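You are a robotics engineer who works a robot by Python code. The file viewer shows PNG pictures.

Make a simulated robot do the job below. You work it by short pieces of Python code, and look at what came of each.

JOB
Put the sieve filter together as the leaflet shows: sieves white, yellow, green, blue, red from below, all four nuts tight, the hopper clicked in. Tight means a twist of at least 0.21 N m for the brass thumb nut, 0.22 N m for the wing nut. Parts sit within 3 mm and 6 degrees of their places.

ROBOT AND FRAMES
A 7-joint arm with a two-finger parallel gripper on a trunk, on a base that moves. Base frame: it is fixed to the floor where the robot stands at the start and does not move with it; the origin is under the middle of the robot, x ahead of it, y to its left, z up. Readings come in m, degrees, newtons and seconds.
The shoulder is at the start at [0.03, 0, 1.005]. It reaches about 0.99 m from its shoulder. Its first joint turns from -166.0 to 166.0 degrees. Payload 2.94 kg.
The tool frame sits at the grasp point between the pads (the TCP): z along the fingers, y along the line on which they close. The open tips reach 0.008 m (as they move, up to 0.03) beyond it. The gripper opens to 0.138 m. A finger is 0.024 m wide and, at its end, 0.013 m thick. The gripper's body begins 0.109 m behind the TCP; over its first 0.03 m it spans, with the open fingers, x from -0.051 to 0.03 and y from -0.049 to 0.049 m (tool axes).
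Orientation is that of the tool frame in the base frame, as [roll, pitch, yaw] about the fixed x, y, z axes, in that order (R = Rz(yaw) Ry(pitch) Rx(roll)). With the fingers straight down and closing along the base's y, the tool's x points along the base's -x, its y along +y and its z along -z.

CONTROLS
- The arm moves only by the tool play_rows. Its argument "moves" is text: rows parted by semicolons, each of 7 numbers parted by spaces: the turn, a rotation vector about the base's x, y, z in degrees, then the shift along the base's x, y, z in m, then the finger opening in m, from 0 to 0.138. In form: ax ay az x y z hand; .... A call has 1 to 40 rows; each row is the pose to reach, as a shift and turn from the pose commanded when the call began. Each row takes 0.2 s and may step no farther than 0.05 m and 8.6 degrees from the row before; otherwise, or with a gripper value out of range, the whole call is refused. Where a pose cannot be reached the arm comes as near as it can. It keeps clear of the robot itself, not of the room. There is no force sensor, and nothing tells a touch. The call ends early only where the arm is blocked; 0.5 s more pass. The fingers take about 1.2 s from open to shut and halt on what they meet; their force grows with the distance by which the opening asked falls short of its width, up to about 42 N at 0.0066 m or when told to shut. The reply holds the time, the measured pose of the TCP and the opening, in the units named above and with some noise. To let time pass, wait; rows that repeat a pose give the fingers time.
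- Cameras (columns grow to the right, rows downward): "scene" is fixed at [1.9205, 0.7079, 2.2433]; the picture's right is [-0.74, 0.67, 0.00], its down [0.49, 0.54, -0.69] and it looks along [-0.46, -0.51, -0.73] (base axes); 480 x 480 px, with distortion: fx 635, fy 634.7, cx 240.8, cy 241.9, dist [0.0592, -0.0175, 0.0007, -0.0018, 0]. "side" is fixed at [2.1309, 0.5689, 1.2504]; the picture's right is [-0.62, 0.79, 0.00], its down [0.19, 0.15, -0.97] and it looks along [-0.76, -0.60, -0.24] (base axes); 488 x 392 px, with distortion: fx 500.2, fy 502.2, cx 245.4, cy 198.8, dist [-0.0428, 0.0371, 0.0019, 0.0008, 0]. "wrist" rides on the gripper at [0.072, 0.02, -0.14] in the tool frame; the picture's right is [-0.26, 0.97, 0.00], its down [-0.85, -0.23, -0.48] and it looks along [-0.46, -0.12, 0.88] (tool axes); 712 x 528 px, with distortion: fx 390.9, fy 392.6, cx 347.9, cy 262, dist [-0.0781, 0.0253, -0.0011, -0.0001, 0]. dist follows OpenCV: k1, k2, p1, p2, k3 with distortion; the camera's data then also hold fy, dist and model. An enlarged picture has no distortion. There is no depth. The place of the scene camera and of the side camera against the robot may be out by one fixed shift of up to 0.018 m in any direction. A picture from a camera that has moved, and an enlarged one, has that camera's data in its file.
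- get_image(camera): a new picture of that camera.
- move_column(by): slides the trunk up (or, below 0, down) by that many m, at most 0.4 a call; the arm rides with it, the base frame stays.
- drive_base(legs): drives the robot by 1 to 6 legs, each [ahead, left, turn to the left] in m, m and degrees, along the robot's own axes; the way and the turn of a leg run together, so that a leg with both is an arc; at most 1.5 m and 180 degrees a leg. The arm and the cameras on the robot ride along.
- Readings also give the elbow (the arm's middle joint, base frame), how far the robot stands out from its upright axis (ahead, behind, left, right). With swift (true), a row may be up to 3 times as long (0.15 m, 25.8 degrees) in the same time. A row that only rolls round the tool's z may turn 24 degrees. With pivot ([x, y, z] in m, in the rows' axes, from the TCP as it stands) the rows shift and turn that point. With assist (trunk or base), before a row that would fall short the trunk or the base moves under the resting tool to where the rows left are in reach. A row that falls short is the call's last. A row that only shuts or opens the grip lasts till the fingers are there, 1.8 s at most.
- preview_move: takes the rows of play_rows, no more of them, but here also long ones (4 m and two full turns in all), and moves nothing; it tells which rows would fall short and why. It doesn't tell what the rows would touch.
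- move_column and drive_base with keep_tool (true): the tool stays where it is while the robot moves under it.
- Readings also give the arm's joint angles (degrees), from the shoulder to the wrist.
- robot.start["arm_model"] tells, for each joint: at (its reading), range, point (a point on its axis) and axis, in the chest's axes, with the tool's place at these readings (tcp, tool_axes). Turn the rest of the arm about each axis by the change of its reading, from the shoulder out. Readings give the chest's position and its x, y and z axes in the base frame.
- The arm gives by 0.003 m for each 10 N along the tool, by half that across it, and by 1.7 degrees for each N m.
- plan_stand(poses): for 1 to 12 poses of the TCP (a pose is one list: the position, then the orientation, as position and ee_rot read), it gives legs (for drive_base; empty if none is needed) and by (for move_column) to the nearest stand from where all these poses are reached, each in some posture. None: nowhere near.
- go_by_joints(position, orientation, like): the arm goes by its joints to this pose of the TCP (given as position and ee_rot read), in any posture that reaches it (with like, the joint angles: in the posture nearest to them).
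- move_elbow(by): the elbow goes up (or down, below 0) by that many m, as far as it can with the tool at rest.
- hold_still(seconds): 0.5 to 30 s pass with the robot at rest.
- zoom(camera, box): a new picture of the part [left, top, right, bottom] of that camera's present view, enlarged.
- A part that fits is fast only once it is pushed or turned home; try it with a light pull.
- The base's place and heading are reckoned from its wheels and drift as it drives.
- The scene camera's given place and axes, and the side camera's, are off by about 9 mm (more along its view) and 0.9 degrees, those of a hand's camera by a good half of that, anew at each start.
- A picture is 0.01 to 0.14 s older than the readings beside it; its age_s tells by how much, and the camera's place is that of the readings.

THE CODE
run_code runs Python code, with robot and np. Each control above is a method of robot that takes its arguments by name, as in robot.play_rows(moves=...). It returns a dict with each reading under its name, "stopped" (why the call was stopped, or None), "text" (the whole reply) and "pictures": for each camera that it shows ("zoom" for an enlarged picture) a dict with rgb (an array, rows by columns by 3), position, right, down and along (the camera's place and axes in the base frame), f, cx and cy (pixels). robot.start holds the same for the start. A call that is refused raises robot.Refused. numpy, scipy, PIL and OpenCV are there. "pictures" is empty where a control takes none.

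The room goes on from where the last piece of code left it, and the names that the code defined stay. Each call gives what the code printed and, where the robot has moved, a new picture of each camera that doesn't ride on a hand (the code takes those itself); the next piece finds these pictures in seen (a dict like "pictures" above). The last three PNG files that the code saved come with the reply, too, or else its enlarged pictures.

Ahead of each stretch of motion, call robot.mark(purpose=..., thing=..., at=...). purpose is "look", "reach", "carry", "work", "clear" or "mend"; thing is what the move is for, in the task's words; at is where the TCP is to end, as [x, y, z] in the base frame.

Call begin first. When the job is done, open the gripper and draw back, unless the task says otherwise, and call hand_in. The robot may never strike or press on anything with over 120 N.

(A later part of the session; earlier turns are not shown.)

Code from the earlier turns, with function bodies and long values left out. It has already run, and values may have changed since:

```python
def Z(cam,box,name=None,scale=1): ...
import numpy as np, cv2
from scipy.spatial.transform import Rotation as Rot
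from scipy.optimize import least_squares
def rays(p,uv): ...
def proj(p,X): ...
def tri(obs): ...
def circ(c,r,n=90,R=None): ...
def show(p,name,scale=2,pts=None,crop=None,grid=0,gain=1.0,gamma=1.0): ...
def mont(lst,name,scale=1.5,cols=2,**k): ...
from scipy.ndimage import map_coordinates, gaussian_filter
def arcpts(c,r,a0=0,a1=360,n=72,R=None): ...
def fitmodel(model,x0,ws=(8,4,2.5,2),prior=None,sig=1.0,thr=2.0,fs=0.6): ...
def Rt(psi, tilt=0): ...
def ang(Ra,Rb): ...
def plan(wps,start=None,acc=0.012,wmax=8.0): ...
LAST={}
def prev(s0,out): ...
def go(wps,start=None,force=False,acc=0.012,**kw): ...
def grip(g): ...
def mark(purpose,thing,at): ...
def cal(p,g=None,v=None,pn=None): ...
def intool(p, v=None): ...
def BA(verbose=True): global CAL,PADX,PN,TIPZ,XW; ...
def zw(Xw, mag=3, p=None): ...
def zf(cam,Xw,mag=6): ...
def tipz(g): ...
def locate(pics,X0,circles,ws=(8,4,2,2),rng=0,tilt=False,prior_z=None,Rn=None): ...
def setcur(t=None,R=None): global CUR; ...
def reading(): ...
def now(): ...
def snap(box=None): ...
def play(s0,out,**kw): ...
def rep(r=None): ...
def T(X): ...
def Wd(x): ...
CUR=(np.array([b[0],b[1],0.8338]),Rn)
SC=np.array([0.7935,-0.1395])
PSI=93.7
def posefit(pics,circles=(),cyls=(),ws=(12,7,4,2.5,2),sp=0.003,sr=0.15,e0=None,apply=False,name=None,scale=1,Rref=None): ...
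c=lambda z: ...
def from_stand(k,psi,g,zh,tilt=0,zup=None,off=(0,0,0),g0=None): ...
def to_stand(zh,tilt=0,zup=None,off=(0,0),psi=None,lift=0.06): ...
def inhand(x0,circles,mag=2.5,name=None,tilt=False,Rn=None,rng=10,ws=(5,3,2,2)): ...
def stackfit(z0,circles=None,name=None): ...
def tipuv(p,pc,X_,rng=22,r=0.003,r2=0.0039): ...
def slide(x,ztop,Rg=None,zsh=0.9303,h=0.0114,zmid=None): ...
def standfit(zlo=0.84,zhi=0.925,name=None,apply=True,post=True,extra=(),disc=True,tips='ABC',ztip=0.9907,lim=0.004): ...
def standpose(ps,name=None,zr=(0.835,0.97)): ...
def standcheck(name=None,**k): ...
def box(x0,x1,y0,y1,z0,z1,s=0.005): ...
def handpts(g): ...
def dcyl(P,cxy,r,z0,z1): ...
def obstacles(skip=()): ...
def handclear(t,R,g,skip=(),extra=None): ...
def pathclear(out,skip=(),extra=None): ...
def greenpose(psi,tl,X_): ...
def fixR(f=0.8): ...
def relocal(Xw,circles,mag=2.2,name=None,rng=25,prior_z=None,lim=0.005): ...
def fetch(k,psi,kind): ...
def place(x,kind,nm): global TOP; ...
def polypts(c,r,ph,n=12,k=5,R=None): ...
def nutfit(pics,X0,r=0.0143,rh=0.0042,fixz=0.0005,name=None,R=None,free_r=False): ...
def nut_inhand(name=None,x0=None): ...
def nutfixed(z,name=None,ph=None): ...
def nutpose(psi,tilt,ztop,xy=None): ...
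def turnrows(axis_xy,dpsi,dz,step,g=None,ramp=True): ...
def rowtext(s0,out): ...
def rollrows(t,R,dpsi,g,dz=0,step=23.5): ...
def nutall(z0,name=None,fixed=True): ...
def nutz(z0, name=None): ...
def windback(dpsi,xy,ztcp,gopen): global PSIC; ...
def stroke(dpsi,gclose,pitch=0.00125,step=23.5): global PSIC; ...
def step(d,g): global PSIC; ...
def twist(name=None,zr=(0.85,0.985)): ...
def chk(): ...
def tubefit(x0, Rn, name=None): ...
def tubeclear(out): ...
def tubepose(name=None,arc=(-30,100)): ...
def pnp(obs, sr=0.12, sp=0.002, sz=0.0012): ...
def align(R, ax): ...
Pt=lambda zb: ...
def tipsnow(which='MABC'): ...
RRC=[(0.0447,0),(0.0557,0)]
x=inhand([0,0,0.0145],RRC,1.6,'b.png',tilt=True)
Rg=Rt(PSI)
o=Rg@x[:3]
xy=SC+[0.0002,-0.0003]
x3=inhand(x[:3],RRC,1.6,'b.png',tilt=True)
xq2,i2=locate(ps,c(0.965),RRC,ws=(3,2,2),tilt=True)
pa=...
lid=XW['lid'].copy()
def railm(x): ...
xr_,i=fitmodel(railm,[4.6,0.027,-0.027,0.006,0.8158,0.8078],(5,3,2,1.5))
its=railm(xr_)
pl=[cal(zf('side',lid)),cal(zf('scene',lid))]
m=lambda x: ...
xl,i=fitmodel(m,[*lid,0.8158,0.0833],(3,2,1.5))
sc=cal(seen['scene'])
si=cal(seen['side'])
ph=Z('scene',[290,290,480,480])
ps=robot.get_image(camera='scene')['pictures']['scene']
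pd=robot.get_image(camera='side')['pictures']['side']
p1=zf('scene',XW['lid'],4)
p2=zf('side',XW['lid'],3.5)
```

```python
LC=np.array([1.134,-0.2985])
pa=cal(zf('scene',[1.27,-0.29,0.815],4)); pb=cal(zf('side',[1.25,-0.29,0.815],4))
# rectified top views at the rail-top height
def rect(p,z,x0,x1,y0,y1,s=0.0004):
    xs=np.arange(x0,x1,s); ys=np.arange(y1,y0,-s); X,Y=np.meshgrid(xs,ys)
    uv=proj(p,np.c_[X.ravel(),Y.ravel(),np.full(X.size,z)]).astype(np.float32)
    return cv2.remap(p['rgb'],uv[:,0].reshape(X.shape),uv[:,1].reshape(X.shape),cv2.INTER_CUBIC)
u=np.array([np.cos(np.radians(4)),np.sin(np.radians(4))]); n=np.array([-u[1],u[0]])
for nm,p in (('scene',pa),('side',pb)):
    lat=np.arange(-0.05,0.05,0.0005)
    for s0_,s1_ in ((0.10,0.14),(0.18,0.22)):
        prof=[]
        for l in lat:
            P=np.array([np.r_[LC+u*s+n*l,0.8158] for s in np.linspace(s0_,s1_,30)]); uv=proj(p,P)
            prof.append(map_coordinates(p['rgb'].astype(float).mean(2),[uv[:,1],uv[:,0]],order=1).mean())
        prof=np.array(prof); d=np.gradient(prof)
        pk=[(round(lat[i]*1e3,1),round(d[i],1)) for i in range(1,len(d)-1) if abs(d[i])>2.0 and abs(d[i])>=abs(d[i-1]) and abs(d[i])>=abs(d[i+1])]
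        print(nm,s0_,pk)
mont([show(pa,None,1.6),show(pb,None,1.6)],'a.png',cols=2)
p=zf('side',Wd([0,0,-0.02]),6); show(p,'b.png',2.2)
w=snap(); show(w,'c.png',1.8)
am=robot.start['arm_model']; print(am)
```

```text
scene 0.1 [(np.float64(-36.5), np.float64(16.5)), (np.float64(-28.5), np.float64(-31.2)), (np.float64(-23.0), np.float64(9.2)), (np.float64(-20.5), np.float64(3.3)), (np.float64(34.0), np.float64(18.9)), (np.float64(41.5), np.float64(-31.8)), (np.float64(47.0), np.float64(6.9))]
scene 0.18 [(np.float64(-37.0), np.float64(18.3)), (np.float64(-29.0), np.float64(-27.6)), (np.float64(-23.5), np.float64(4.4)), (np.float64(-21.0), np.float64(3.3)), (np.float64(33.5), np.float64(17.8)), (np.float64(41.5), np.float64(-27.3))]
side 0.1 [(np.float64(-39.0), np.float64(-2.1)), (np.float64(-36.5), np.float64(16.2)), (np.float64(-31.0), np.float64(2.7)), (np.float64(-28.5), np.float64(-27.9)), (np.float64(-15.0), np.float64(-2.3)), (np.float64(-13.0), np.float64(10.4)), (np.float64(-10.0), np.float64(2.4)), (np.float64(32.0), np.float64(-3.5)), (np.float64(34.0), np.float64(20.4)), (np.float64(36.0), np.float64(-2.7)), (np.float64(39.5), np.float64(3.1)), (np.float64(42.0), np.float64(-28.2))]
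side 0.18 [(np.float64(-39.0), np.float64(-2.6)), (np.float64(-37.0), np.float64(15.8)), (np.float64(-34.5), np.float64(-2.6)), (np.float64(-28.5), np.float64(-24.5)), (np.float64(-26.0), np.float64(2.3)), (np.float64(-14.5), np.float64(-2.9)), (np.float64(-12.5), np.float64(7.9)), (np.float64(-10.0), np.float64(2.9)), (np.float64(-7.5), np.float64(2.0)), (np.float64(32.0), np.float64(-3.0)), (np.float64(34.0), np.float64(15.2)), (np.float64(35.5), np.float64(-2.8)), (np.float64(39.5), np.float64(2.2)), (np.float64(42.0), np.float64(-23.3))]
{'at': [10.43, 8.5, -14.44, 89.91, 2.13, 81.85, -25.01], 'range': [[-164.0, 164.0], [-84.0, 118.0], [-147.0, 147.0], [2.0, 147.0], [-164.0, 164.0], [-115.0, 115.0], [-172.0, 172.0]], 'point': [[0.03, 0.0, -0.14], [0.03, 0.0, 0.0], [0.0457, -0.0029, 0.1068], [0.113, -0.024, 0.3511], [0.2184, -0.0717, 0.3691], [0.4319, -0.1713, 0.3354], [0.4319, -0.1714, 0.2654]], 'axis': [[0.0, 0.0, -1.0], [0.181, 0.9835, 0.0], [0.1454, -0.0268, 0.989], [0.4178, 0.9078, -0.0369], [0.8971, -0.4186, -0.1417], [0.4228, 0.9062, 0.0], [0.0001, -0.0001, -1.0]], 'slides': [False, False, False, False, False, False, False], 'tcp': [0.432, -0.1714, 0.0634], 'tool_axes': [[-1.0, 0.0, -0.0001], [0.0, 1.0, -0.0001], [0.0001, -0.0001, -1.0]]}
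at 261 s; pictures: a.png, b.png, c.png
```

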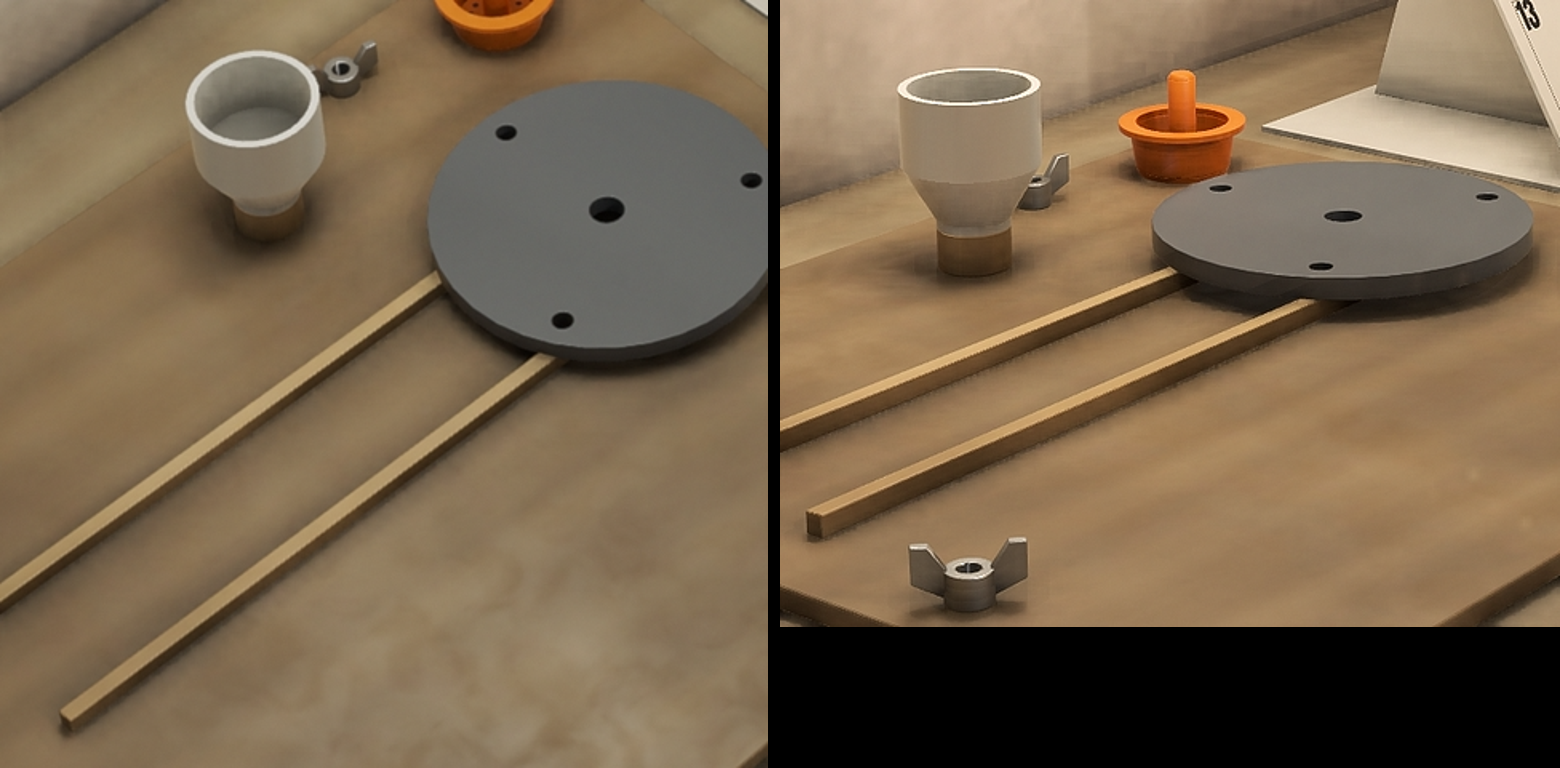

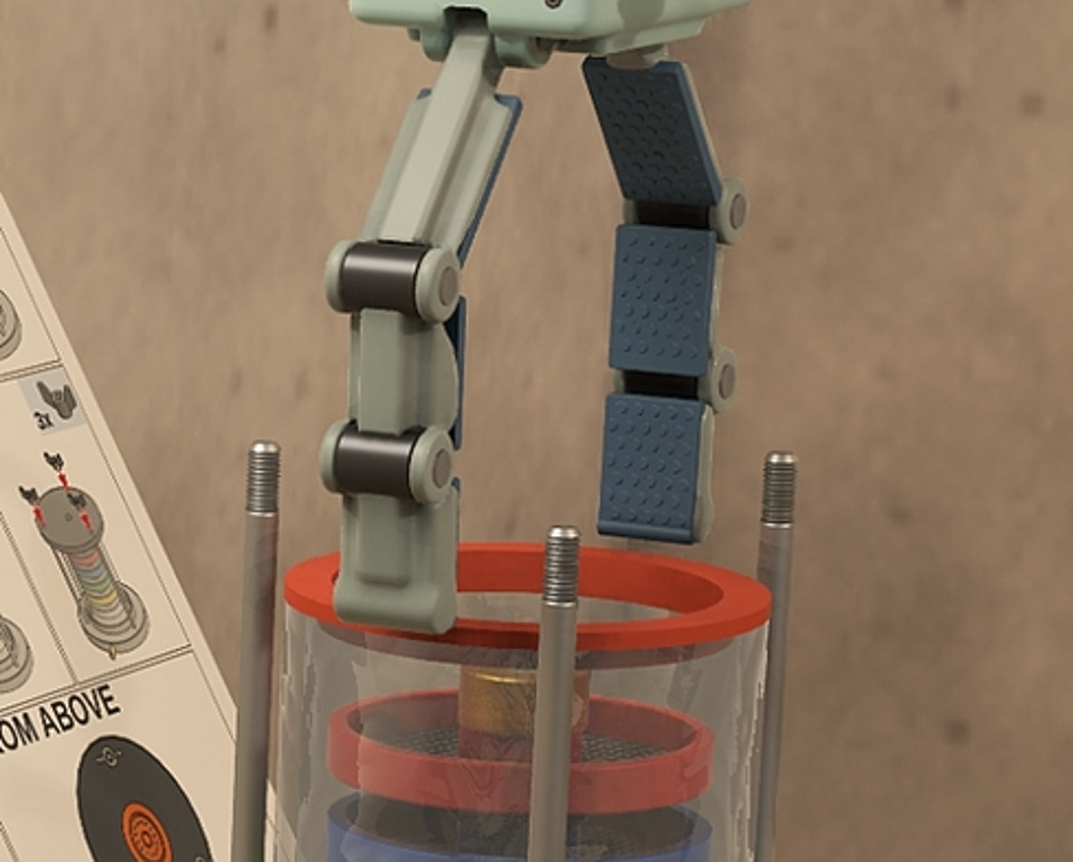

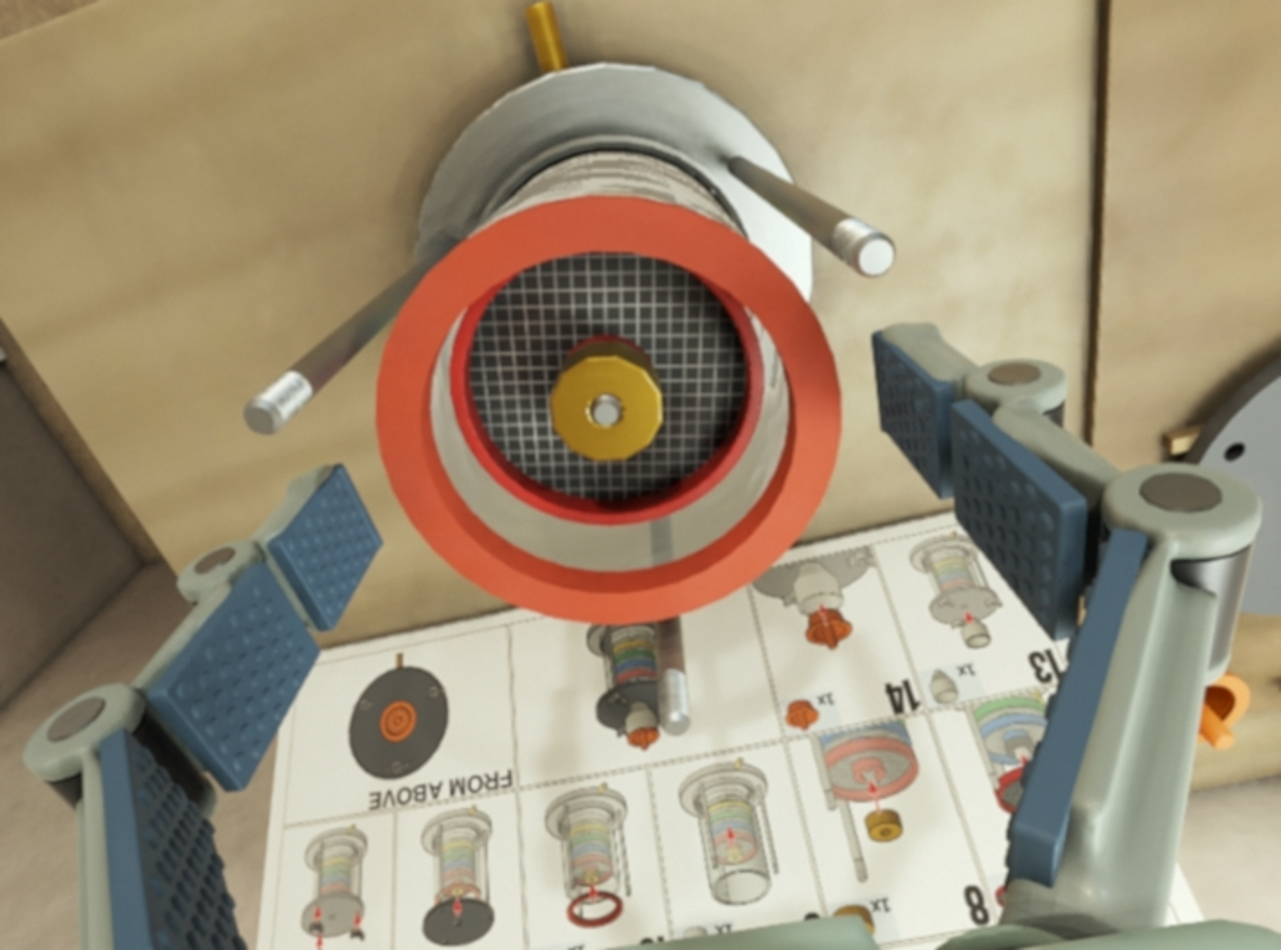

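```python
q=intool(w)
for nm,a,b in (('k1',(1015,373),(208,560)),('k2',(1180,492),(75,718))):
    a=(np.array(a)+.5)/1.8-.5; b=(np.array(b)+.5)/1.8-.5
    s=least_squares(lambda x:np.r_[proj(q,x)[0]-a,proj(q,x*[1,-1,1])[0]-b],[0.015,0.075,-0.02]); print(nm,s.x,s.fun,'gap',LAST['r']['finger_gap'],'tipz',tipz(LAST['r']['finger_gap']))
    if nm=='k1':
        k1=s.x
        rr=[np.linalg.norm((lambda v:(q['position']+v*(k1[0]-q['position'][0])/v[0]))(rays(q,(np.array(e)+.5)/1.8-.5)[0])-k1) for e in ((1066,378),(965,372))]; print('knuckle r',rr)
src='''
AM=robot.start['arm_model']
def fk(qd,ch,Rc):
    P=np.array(AM['point'],float); A=np.array(AM['axis'],float); A/=np.linalg.norm(A,axis=1,keepdims=True); t=np.array(AM['tcp'],float); R=np.array(AM['tool_axes'],float).T
    for i in range(7):
        Q=Rot.from_rotvec(A[i]*np.radians(qd[i]-AM['at'][i])).as_matrix()
        t=Q@(t-P[i])+P[i]; R=Q@R; P[i+1:]=(P[i+1:]-P[i])@Q.T+P[i]; A[i+1:]=A[i+1:]@Q.T
    return ch+Rc@t,Rc@R,ch+P@Rc.T,A@Rc.T
def iktrack(out,q0,ch,Rc):
    qd=np.array(q0,float); Q=[]; lo,hi=np.array(AM['range']).T
    for x,R,g in out:
        for it in range(30):
            t,Rk,P,A=fk(qd,ch,Rc); e=np.r_[x-t,0.25*np.radians(ang(Rk,R))]
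            J=np.vstack([np.cross(A,t-P).T,0.25*A.T]); dq=J.T@np.linalg.solve(J@J.T+1e-5*np.eye(6),e)
            qd=np.clip(qd+np.degrees(dq),lo,hi)
            if np.linalg.norm(e)<1e-4: break
        Q.append(np.r_[qd,np.linalg.norm(e)*1e3,P[3],P[5]])
    return np.array(Q)
def Rh(al,az=93.7):
    u=np.array([np.cos(np.radians(az)),np.sin(np.radians(az)),0]); a=np.radians(al)
    z=-u*np.cos(a)-np.array([0,0,1.])*np.sin(a); x=np.array([u[1],-u[0],0]); return np.c_[x,np.cross(z,x),z]
'''
open('lib12.py','w').write(src); exec(src)
r=LAST['r']; print({k:v for k,v in r.items() if k not in('pictures','text')})
```

```text
k1 [ 0.0148  0.0756 -0.0255] [-0.0821 -0.3509  0.0958  0.411 ] gap 0.1246 tipz 0.01424186414927494
knuckle r [np.float64(0.007992454668736467), np.float64(0.00787297157615373)]
k2 [ 0.0131  0.0779 -0.0631] [-0.0278 -0.1245  0.0295  0.1564] gap 0.1246 tipz 0.01424186414927494
{'stopped': None, 't': 261.4, 'position': [0.7953, -0.1362, 0.9827], 'ee_rot': [180.0, -0.2, 93.8], 'finger_gap': 0.1246, 'joint angles': [22.8, 38.9, -40.2, 92.7, 28.1, 59.1, -59.6], 'elbow': [1.0468, 0.0541, 1.4093], "joints allow a turn about the tool's z of": [260.0, -170.0], 'trunk travel left (down, up)': [-0.365, 0.089], 'robot x, y, heading': [1.0899, 0.322, -74.2], 'stands out': [0.416, 0.283, 0.283, 0.495], 'chest position': [1.0903, 0.3223, 1.1427], 'chest axes': [[0.2708, -0.9626, 0.0], [0.9626, 0.2708, 0.0], [0.0, 0.0, 1.0]]}
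at 261 s; pictures: none, as the robot has not moved
```

```python
CH=np.array(r['chest position']); RC=np.array(r['chest axes']).T
q0=r['joint angles']; print(fk(q0,CH,RC)[0],CUR[0],fk(q0,CH,RC)[2][3])
AZ=93.9; U=np.array([np.cos(np.radians(AZ)),np.sin(np.radians(AZ)),0]); ZB=0.8075; GL=0.07
def tcp_from_tip(tip,al,g=GL,thick=0.013):
    # tip: world position of the lower finger's outer tip edge
    return np.array(tip)-Rh(al,AZ)@np.array([0,-g/2-thick,tipz(g)])
def scoop_pose(al,adv,h=0.001,s=0.004,g=GL):
    # the pad point s behind the tip stands adv past the rim's first place; outer tip edge h above the board
    R=Rh(al,AZ); rim=np.r_[LC,0]+U*0.0831
    pc=R@np.array([0,0.013,-s]); tip=rim-U*adv-np.r_[pc[:2],0]; tip[2]=ZB+h
    return tcp_from_tip(tip,al,g),R
p0,R0=scoop_pose(75,-0.012,0.012)
t,R=now()
wA=[dict(p=[t[0],t[1],1.05],v=0.036,b=0.022),dict(p=[t[0]+0.13,t[1]-0.02,1.045],g=GL,gat=0.7,R=Rt(70,0),b=0.06),dict(p=p0+[-0.02,0.01,0.06],R=R0,b=0.06),dict(p=p0)]
wB=[dict(p=scoop_pose(75,-0.001)[0],b=0.005,v=0.01)]+[dict(p=scoop_pose(a,(75-a)/60*0.010)[0],R=Rh(a,AZ),b=0.0) for a in (65,55,45,35,25,14.5)]
pe=scoop_pose(14.5,0.036)[0]
pl=np.r_[SC,0.970]+U*(0.0831-0.018+0.028)
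wC=[dict(p=pe),dict(p=pe+[0,0,0.06],R=Rh(5,AZ)),dict(p=[1.04,-0.10,1.02],R=Rh(0,AZ)),dict(p=pl+[0,0,0.05]),dict(p=pl)]
s0,out=plan(wA+wB+wC)
Q=iktrack(out,q0,CH,RC)
np.set_printoptions(linewidth=200,suppress=True,precision=3)
for i in range(0,len(out),3): print(i,np.round(out[i][0],3),np.round(Q[i,:8],1),Q[i,8:])
print(len(out)); print(prev(s0,out))
```

```text
[ 0.7943 -0.1378  0.9797] [ 0.7937 -0.1392  0.9808] [1.0461 0.0517 1.4064]
0 [ 0.794 -0.139  0.991] [ 22.6  38.2 -40.7  92.   27.6  60.3 -59.1   0. ] [ 1.047  0.055  1.41   0.794 -0.139  1.263]
3 [ 0.833 -0.145  1.048] [ 14.8  32.3 -45.   92.   24.4  66.  -46.2   0. ] [ 1.078  0.08   1.434  0.833 -0.145  1.32 ]
6 [ 0.941 -0.166  1.03 ] [ -2.   30.3 -49.5 100.4  27.6  61.  -15.1   0. ] [ 1.135  0.094  1.442  0.937 -0.16   1.302]
9 [ 1.007 -0.187  0.989] [-10.4  32.1 -50.4 107.3  37.8  51.6   6.8   0. ] [ 1.167  0.094  1.436  0.994 -0.156  1.259]
12 [ 1.071 -0.208  0.945] [-18.8  36.  -49.8 112.4  50.1  41.   27.7   0. ] [ 1.207  0.089  1.421  1.061 -0.152  1.211]
15 [ 1.12  -0.227  0.886] [-21.7  43.1 -44.5 112.8  62.1  32.2  38.1   0. ] [ 1.24   0.069  1.389  1.116 -0.156  1.149]
18 [ 1.13  -0.239  0.851] [-19.2  47.9 -40.3 109.8  66.2  30.   36.3   0. ] [ 1.243  0.047  1.365  1.125 -0.169  1.114]
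21 [ 1.13  -0.237  0.856] [-13.3  41.4 -30.  122.4 121.2  18.8 -21.5   0. ] [ 1.21   0.058  1.393  1.121 -0.105  1.094]
24 [ 1.129 -0.224  0.864] [-34.   61.1 -47.8 137.3 164.   59.4 -40.6  12.3] [ 1.33   0.063  1.297  1.114 -0.008  1.029]
27 [ 1.128 -0.215  0.862] [  42.6   70.    24.1  136.8  164.    92.5 -118.8   14.1] [ 0.955 -0.025  1.237  1.11   0.048  0.93 ]
30 [ 1.105 -0.199  0.949] [  50.1   64.7   25.6  144.2  156.7  101.  -121.5    0. ] [0.919 0.006 1.268 1.086 0.072 0.966]
33 [ 1.043 -0.111  1.011] [  60.6   53.6   12.3  147.   136.9  107.7 -119.2   94.6] [0.885 0.069 1.329 0.984 0.103 0.994]
36 [ 0.926 -0.076  1.02 ] [  72.4   46.8   -5.5  147.   113.6  100.9 -104.1   25.8] [0.858 0.139 1.364 0.889 0.185 1.017]
39 [ 0.806 -0.051  1.018] [ 80.   47.2 -13.  133.5 103.2  99.2 -87.8   0. ] [0.837 0.176 1.363 0.787 0.221 1.018]
42 [ 0.787 -0.047  0.97 ] [ 81.6  56.1 -12.4 126.9 103.  100.6 -90.    0.1] [0.806 0.17  1.315 0.769 0.225 0.97 ]
43
would fall short: row 30, 31, 32, 33, 34, 35, 36, 37, 38, 39 (row 30: joint 4 at its end (1 is at the shoulder); short by 0.023 m and 0.0 degrees; another posture of the arm reaches the last pose; with assist the robot looks for a place from which the rows are in reach)
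at 261 s; pictures: scene, side
```

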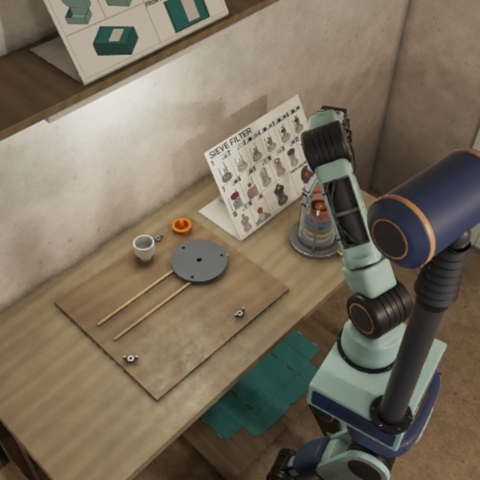

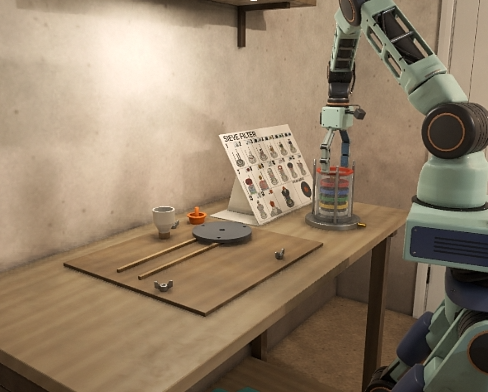

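```python
def setaz(a):
    global AZ,U
    AZ=a; U=np.array([np.cos(np.radians(AZ)),np.sin(np.radians(AZ)),0])
def hskim(al): return max(0.001,0.0095-0.040*np.sin(np.radians(al)))
def lidplan(az):
    setaz(az)
    p0,R0=scoop_pose(75,-0.012,0.012); t,R=now()
    wA=[dict(p=[t[0],t[1],1.05],v=0.036,b=0.022),dict(p=[t[0]+0.13,t[1]-0.02,1.045],g=GL,gat=0.7,R=Rt(70,0),b=0.06),dict(p=p0+[-0.02,0.01,0.06],R=R0,b=0.06),dict(p=p0)]
    wB=[dict(p=scoop_pose(75,-0.001)[0],b=0.005,v=0.01)]+[dict(p=scoop_pose(a,(75-a)/66*0.008,hskim(a))[0],R=Rh(a,AZ),b=0.0) for a in (65,55,45,35,25,15,9)]
    pe=scoop_pose(9,0.033,hskim(9))[0]
    pl=np.r_[SC,0.970]+U*(0.0831-0.018+0.028)
    wC=[dict(p=pe),dict(p=pe+[0,0,0.02],R=Rh(3,AZ)),dict(p=[1.01,-0.13,0.93],R=Rh(0,AZ+10)),dict(p=[0.93,-0.09,1.02],R=Rh(0,AZ+10)),dict(p=pl+[0,0,0.05],R=Rh(0,AZ)),dict(p=pl)]
    return wA,wB,wC
for az in (104,110):
    wA,wB,wC=lidplan(az); s0,out=plan(wA+wB+wC)
    Q=iktrack(out,q0,CH,RC); print('az',az)
    for i in list(range(15,len(out),2)): print(i,np.round(out[i][0],3),np.round(Q[i,:8],1),Q[i,8:])
    print(len(out)); print(prev(s0,out))
```

```text
az 104
15 [ 1.115 -0.232  0.867] [-15.   44.3 -38.9 111.2  64.5  31.9  23.7   0. ] [ 1.218  0.05   1.382  1.098 -0.164  1.13 ]
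17 [ 1.12  -0.241  0.851] [-14.   46.9 -37.2 109.1  66.2  31.2  23.3   0. ] [ 1.22   0.039  1.369  1.103 -0.173  1.113]
19 [ 1.12  -0.241  0.853] [ -5.9  41.7 -26.6 115.8  84.1  21.    1.2   0. ] [ 1.181  0.044  1.391  1.095 -0.14   1.104]
21 [ 1.118 -0.233  0.86 ] [ -5.4  41.4 -27.1 127.9 136.5  33.4 -51.6   0. ] [ 1.178  0.044  1.392  1.078 -0.073  1.076]
23 [ 1.115 -0.224  0.864] [ -6.8  49.8 -29.9 136.  154.5  62.  -65.5   0. ] [ 1.195  0.015  1.352  1.063 -0.013  1.028]
25 [ 1.113 -0.215  0.863] [ -0.3  61.7 -23.3 137.4 164.   89.7 -73.7   1.8] [ 1.177 -0.029  1.285  1.052  0.031  0.963]
27 [ 1.116 -0.224  0.863] [ 11.5  69.3 -12.1 131.7 164.  103.7 -84.6   0.2] [ 1.117 -0.055  1.239  1.051  0.036  0.906]
29 [ 1.08  -0.197  0.899] [ 19.   70.5 -16.  133.4 151.2 115.  -87.4   2.3] [ 1.069 -0.056  1.232  0.999  0.063  0.908]
31 [ 1.024 -0.144  0.925] [ 38.1  67.2 -18.1 134.6 122.9 115.  -97.4   0.1] [ 0.957 -0.021  1.252  0.918  0.107  0.927]
33 [ 0.969 -0.11   0.976] [ 45.3  59.5 -25.9 135.8 109.3 115.  -93.8   0.1] [0.925 0.018 1.299 0.859 0.139 0.976]
35 [ 0.906 -0.084  1.019] [ 51.4  53.  -32.2 133.2 101.4 115.  -86.5   0.1] [0.906 0.056 1.336 0.802 0.167 1.019]
37 [ 0.827 -0.064  1.02 ] [ 60.1  54.2 -32.9 125.4 100.7 115.  -80.6   0.1] [0.869 0.086 1.33  0.745 0.196 1.02 ]
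39 [ 0.771 -0.049  0.996] [ 66.4  59.2 -31.5 117.5 102.4 115.  -77.9   0.1] [0.836 0.102 1.302 0.705 0.215 0.996]
41 [ 0.771 -0.049  0.97 ] [ 67.4  63.  -30.  115.5 103.1 115.  -79.9   0.1] [0.826 0.1   1.28  0.705 0.215 0.97 ]
42
every row is in reach
az 110
15 [ 1.111 -0.237  0.859] [-11.6  45.2 -36.5 109.6  64.9  32.6  16.2   0. ] [ 1.206  0.04   1.377  1.087 -0.171  1.122]
17 [ 1.114 -0.244  0.85 ] [ -9.3  45.5 -33.3 110.   69.5  29.8  11.5   0. ] [ 1.198  0.035  1.375  1.087 -0.169  1.11 ]
19 [ 1.113 -0.24   0.856] [  4.3  39.4 -18.3 120.1 106.4  21.9 -32.4   0. ] [ 1.138  0.043  1.4    1.068 -0.116  1.095]
21 [ 1.109 -0.231  0.862] [  4.   42.9 -22.5 130.4 138.5  45.6 -65.3   0. ] [ 1.14   0.028  1.385  1.044 -0.051  1.056]
23 [ 1.106 -0.222  0.864] [  8.2  52.8 -21.3 135.  148.3  73.8 -77.1   0.1] [ 1.126 -0.012  1.335  1.025  0.001  0.998]
25 [ 1.103 -0.213  0.862] [ 14.4  66.3 -17.  132.8 151.6  99.3 -84.5   0. ] [ 1.096 -0.049  1.258  1.012  0.035  0.927]
27 [ 1.102 -0.225  0.885] [ 17.   70.6 -14.9 128.4 151.6 109.7 -86.1   0. ] [ 1.081 -0.057  1.231  1.007  0.03   0.899]
29 [ 1.048 -0.169  0.912] [ 30.3  69.  -20.2 130.9 128.1 115.  -92.2   0.1] [ 1.    -0.04   1.242  0.927  0.075  0.918]
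31 [ 0.992 -0.121  0.95 ] [ 42.5  63.9 -24.9 130.9 108.3 115.  -94.    0.1] [ 0.934 -0.001  1.273  0.856  0.114  0.95 ]
33 [ 0.938 -0.095  1.007] [ 48.4  55.2 -31.1 130.4  98.5 115.  -87.5   0.1] [0.915 0.04  1.324 0.802 0.141 1.007]
35 [ 0.86  -0.074  1.02 ] [ 57.7  54.2 -32.1 123.4  95.6 115.  -81.3   0.1] [0.878 0.076 1.33  0.742 0.171 1.02 ]
37 [ 0.78  -0.056  1.018] [ 66.   56.6 -31.5 114.   96.8 115.  -74.8   0.1] [0.844 0.105 1.316 0.683 0.198 1.018]
39 [ 0.762 -0.052  0.977] [ 68.9  63.1 -29.6 108.8  98.2 115.  -76.1   0. ] [0.821 0.106 1.279 0.669 0.204 0.977]
41
every row is in reach
at 261 s; pictures: scene, side
```

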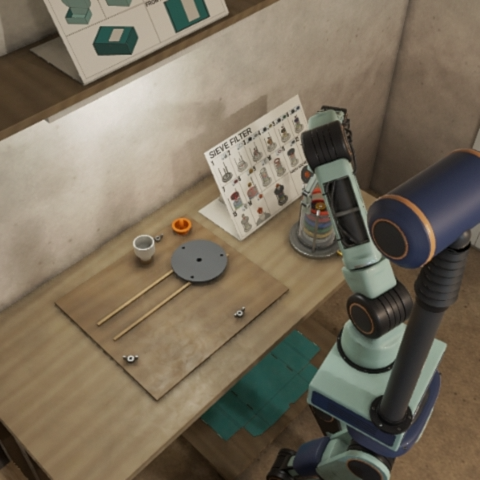

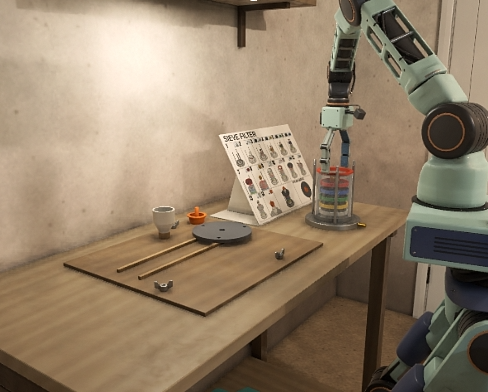

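```python
wA,wB,wC=lidplan(107)
wA[0]['p'][2]=1.055
s0,out=plan(wA)
ex={'tube':(SC,0.0556,0.8,0.965)}
print([handclear(x,R,g,extra=ex) for x,R,g in out])
k=[i for i,o in enumerate(out) if o[0][2]>1.03][0]
mark('reach','grey lid',wA[-1]['p'])
go(wA)
w=snap(); show(w,'a.png',1.8,pts=[circ(np.r_[LC,0.8259],0.0831,120),circ(np.r_[LC,0.8161],0.0831,120),circ(np.r_[LC,0.8259],0.008,20)])
tipw=Wd([0,-GL/2,tipz(GL)])
def fingerpts(g):
    P=[]
    for s in(1,-1):
        for y in (g/2,g/2+0.013):
            P+= [[x,s*y,tipz(g)] for x in np.linspace(-.012,.012,7)]
    return Wd(np.array(P))
p=cal(zf('side',tipw+[0,0,0.02],6)); show(p,'b.png',2.2,pts=[fingerpts(GL)])
```

```text
[(0.0124, 'finger-', 'tube'), (0.0193, 'finger+', 'rodC'), (0.0412, 'finger-', 'rodB'), (0.0526, 'finger-', 'rodB'), (0.067, 'finger-', 'rodC'), (0.0368, 'finger-', 'rodC'), (0.0532, 'finger-', 'rodC'), (0.0698, 'finger-', 'tube'), (0.0879, 'finger-', 'tube'), (0.1089, 'finger-', 'tube'), (0.118, 'finger+', 'lid'), (0.1007, 'finger+', 'lid'), (0.08, 'finger-', 'lid'), (0.0531, 'finger-', 'lid'), (0.0265, 'finger-', 'lid'), (0.0128, 'finger-', 'lid'), (0.0106, 'finger-', 'lid')]
t 265.2 cmd [ 1.114 -0.234  0.859] yaw 17.0 | read-cmd mm [-0.2  1.3  0.1] deg [-0.   -0.04  0.1 ] gap 0.0705 q [-13.0, 45.0, -37.0, 111.0, 66.0, 31.6, 18.6] chest 1.1432
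at 265 s; pictures: scene, side, a.png, b.png
```

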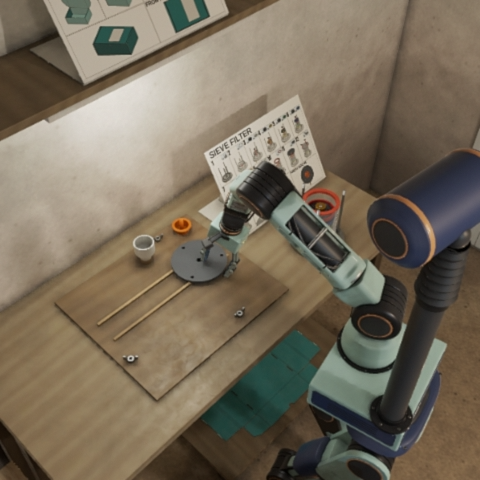

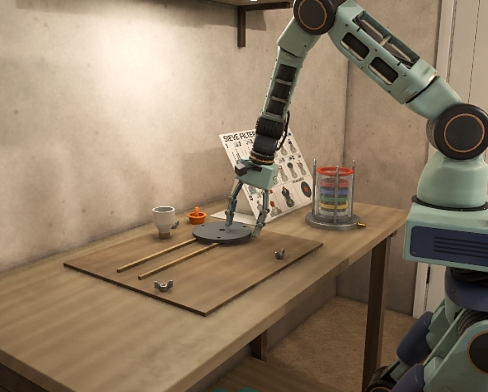

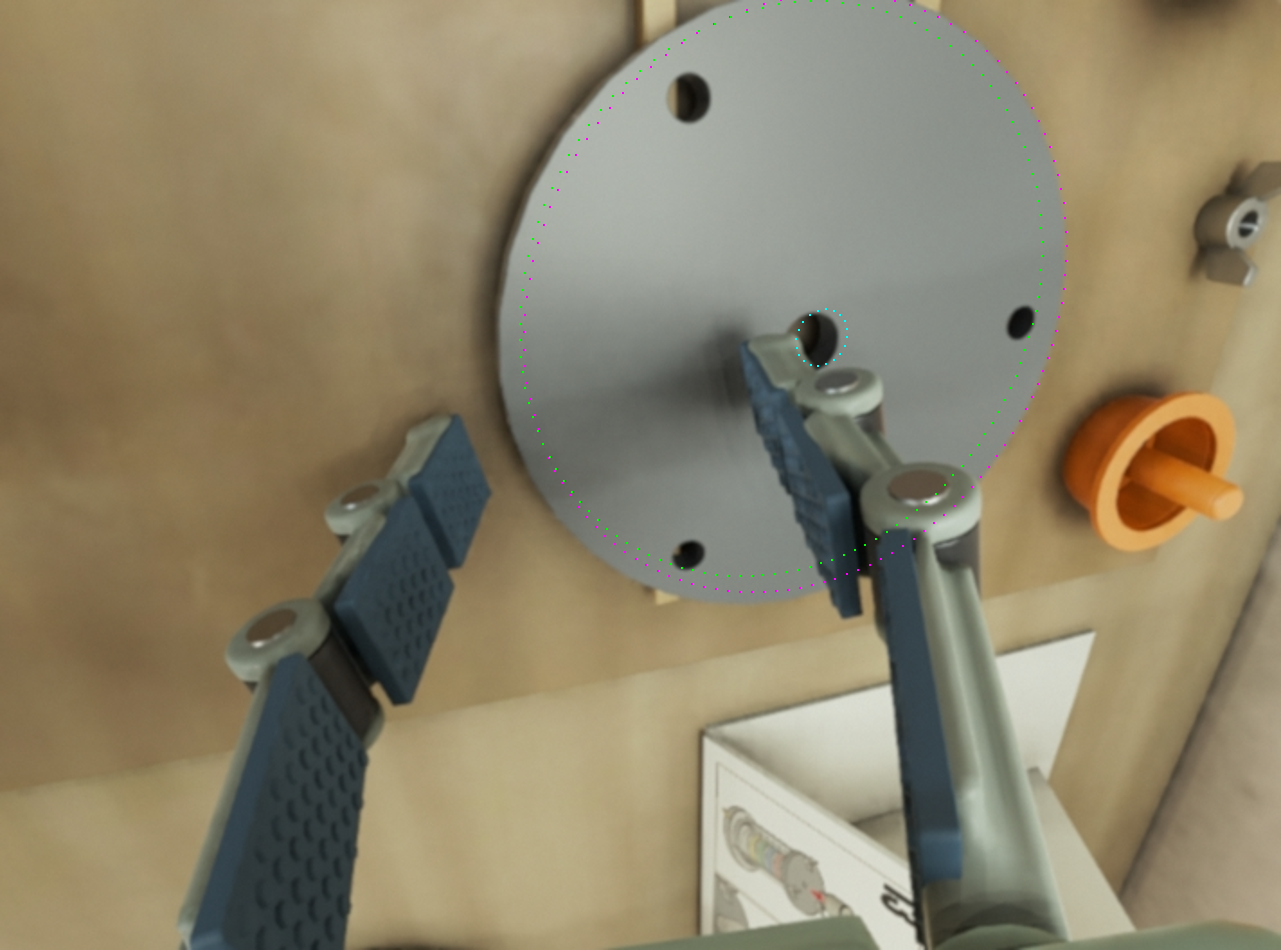

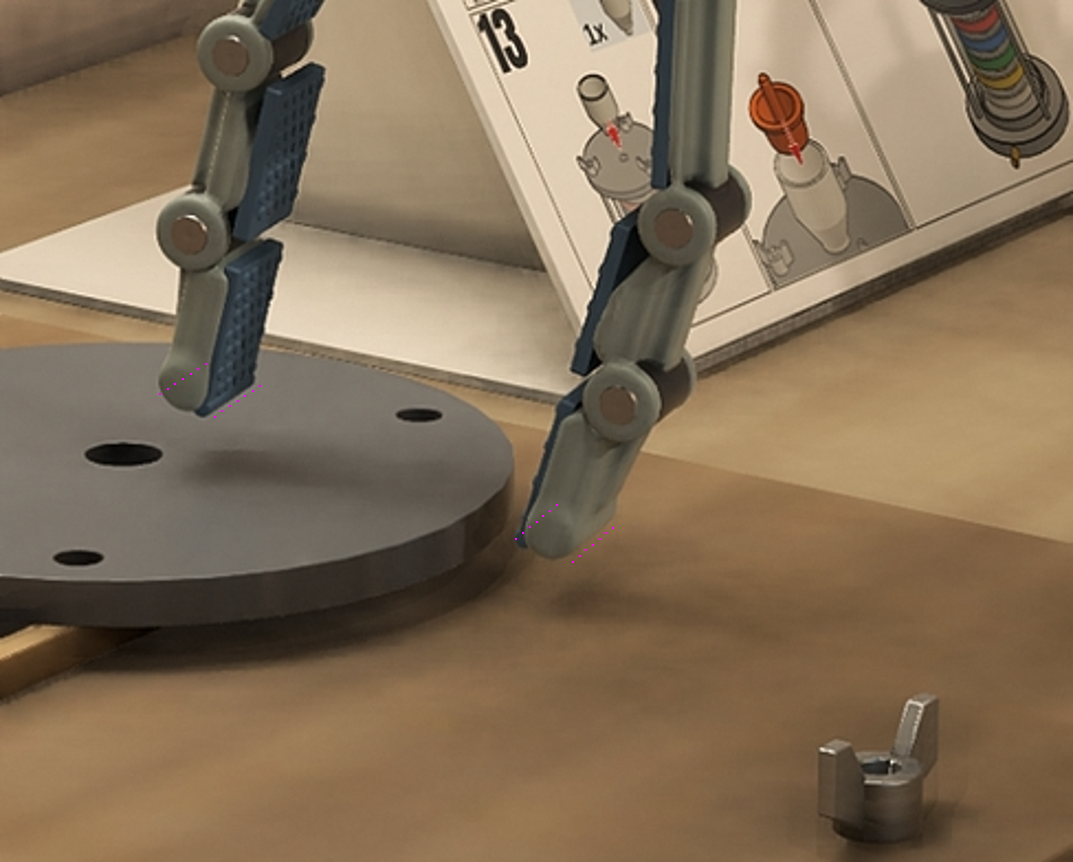

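```python
w=snap()
L=[(XW['lid'],.008),(XW['lid'],.0831)]+[(XW[h],.0049) for h in('lhA','lhB','lhC')]+[(XW['basket'],0.030)]
res=posefit([w],circles=L,ws=(8,5,3,2,2),name='a.png',scale=1.8,Rref=reading()[1],sr=0.1)
print('dT',(res[0]-CUR[0])*1e3, ang(CUR[1],res[1]))
rs=[reading()[0] for i in range(12)]; print('read',(np.mean(rs,0)-CUR[0])*1e3)
tw=Wd([0,-GL/2-0.006,tipz(GL)-0.01])
p=cal(zf('side',tw,12)); show(p,'b.png',2.2,pts=[fingerpts(GL),circ(np.r_[LC,0.8259],0.0831,240),circ(np.r_[LC,0.8161],0.0831,240)])
p2=zw(tw,4); show(intool(p2),'c.png',1.6,pts=[T(fingerpts(0.0705))])
```

```text
posefit mm [ 0.64 -0.9  -1.07] deg [-0.13  0.13  0.09] n 283 inl 0.96
dT [ 0.638 -0.902 -1.072] [-0.129  0.13   0.085]
read [-0.245  1.308  0.101]
at 265 s; pictures: a.png, b.png, c.png
```

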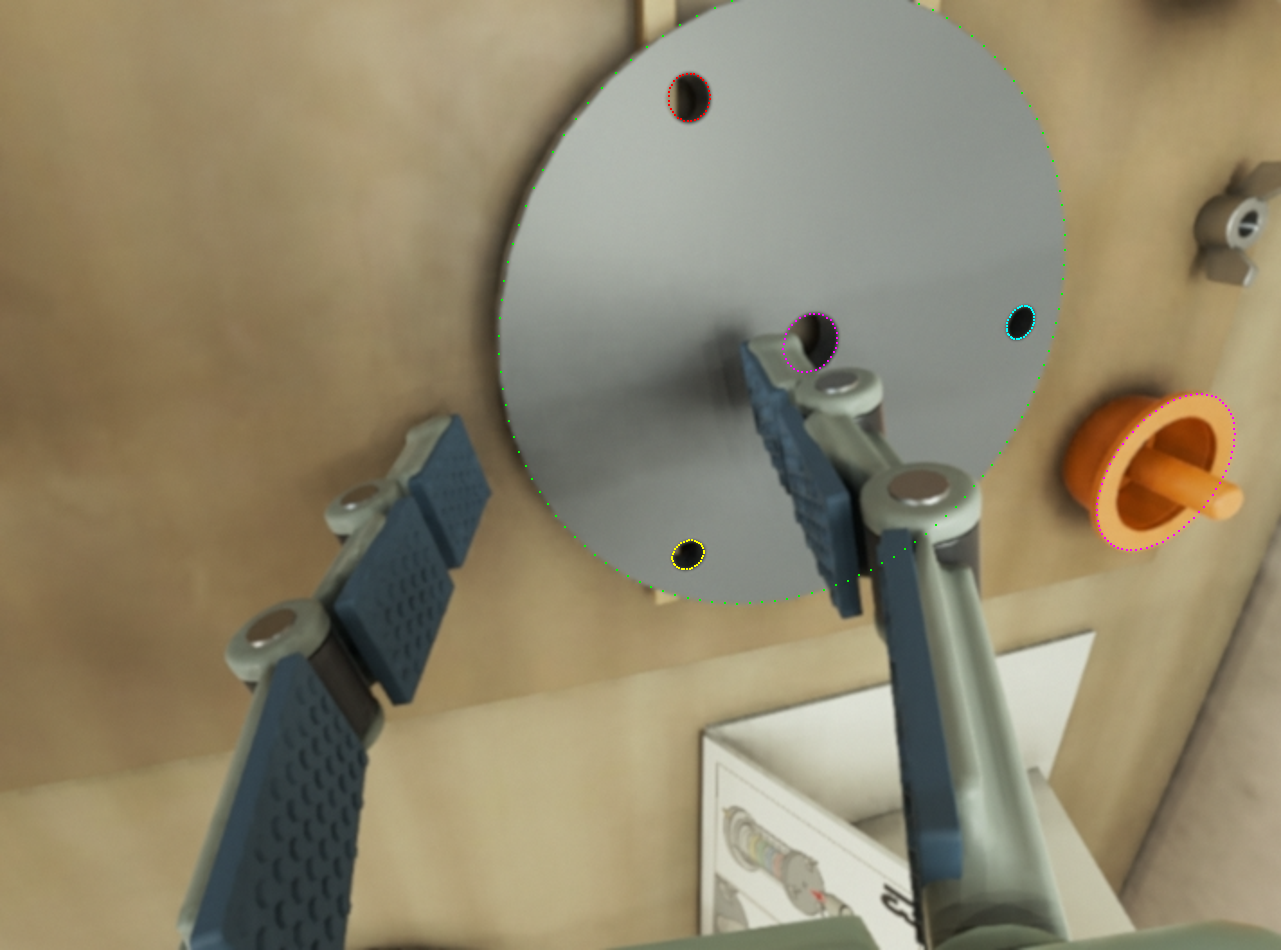

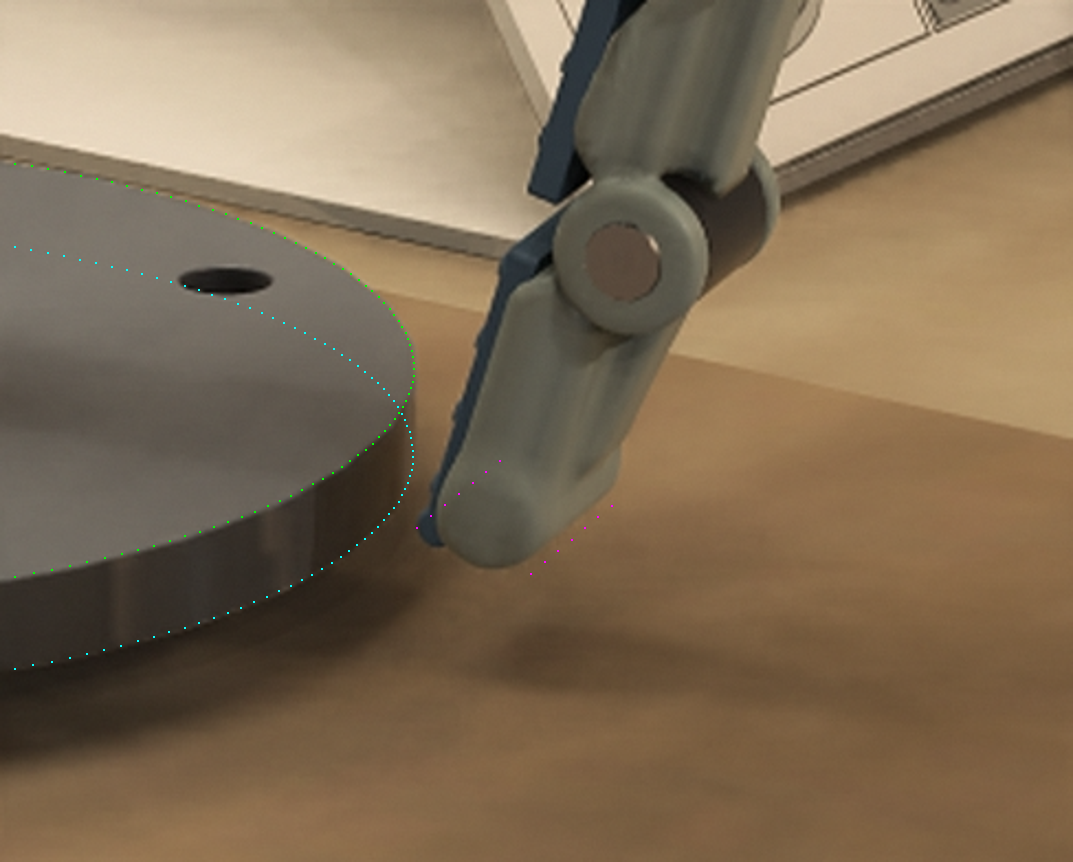

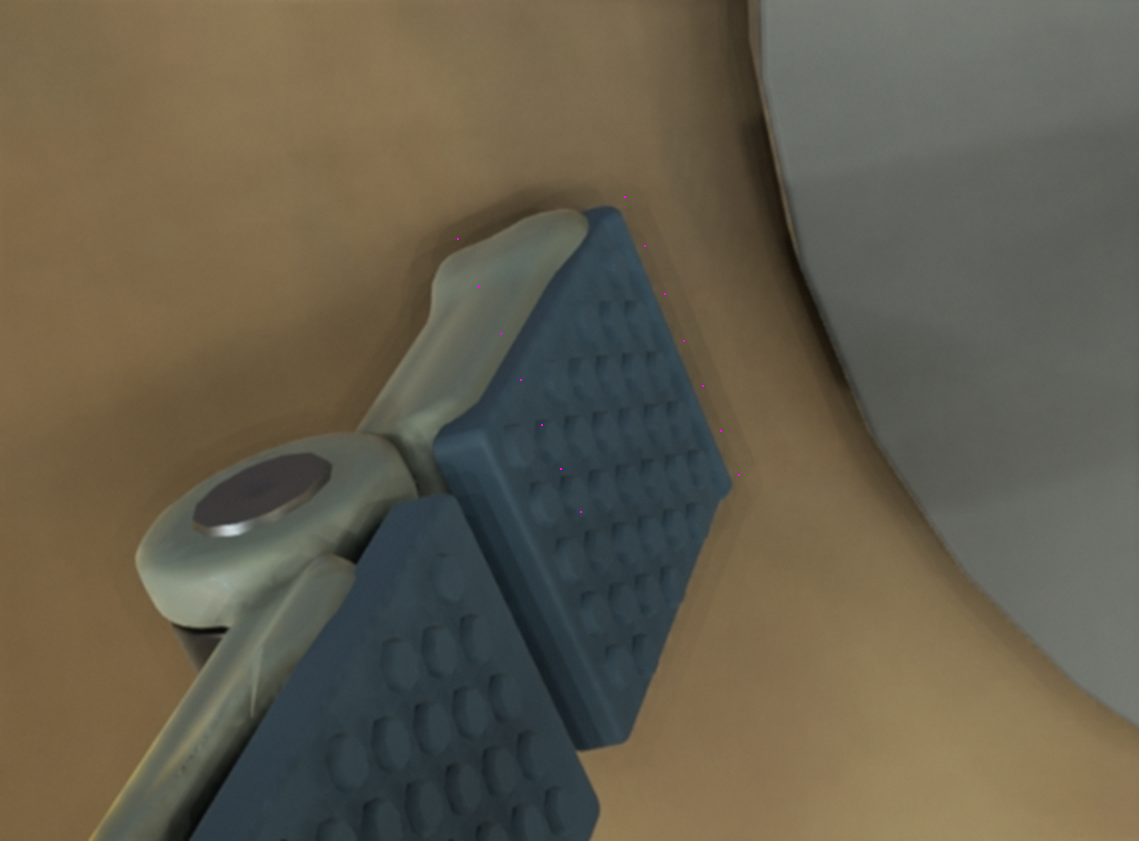

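```python
setcur(CUR[0]+np.array([0.0003,-0.0004,-0.0015]),Rot.from_rotvec(0.5*np.radians(ang(CUR[1],res[1]))).as_matrix()@CUR[1])
ZB=0.8078
def hskim(al): return max(0.0005,0.0093-0.040*np.sin(np.radians(al)))
S_=0.0045
s0,out=plan([dict(p=scoop_pose(75,-0.005,0.0005,S_)[0],R=Rh(75,AZ),b=0.006,v=0.008),dict(p=scoop_pose(75,0.001,0.0005,S_)[0],v=0.003)])
steps=np.array([1.2,2.2]+[3.2]*18+[2.6,1.6,0.8]); steps*=66/steps.sum(); als=75-np.cumsum(steps)
for a in als:
    adv=np.interp(a,[9,55,75],[0.009,0.005,0.001]); p,R=scoop_pose(a,adv,hskim(a),S_); out.append((p,R,GL))
print(len(out),prev(s0,out)); print([handclear(x,R,g,skip=('lid',)) for x,R,g in out[::6]])
print('lowest',[round(min((P@R.T+x)[:,2].min() for P in handpts(g).values())-ZB,4) for x,R,g in out[::3]])
assert prev(s0,out).startswith('every')
mark('reach','grey lid',out[-1][0])
r=play(s0,out); rep(r)
w=snap(); show(cal(w),'a.png',1.6)
tw=Wd([0,-GL/2-0.006,tipz(GL)-0.01])
p=cal(zf('side',tw,10)); show(p,'b.png',2.2,pts=[fingerpts(GL),circ(np.r_[LC,0.8259],0.0831,240),circ(np.r_[LC,0.8161],0.0831,240)])
p2=zw(tw,3); show(intool(p2),'c.png',1.6,pts=[T(fingerpts(0.0705))])
```

```text
27 every row is in reach
[(0.0971, 'finger-', 'wn2'), (0.1014, 'finger-', 'wn2'), (0.0883, 'finger-', 'wn2'), (0.0695, 'body', 'wn2'), (0.0516, 'body', 'wn2')]
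lowest [np.float64(0.0045), np.float64(0.0004), np.float64(0.0003), np.float64(0.0002), np.float64(0.0002), np.float64(0.0001), np.float64(0.0001), np.float64(0.0), np.float64(-0.0026)]
t 271.1 cmd [ 1.107 -0.21   0.863] yaw 17.0 | read-cmd mm [0.2 1.8 2. ] deg [-0.24 -0.09 -0.11] gap 0.0705 q [14.1, 70.4, -14.1, 132.6, 157.5, 106.7, -85.9] chest 1.1427
at 271 s; pictures: scene, side, a.png, b.png, c.png
```

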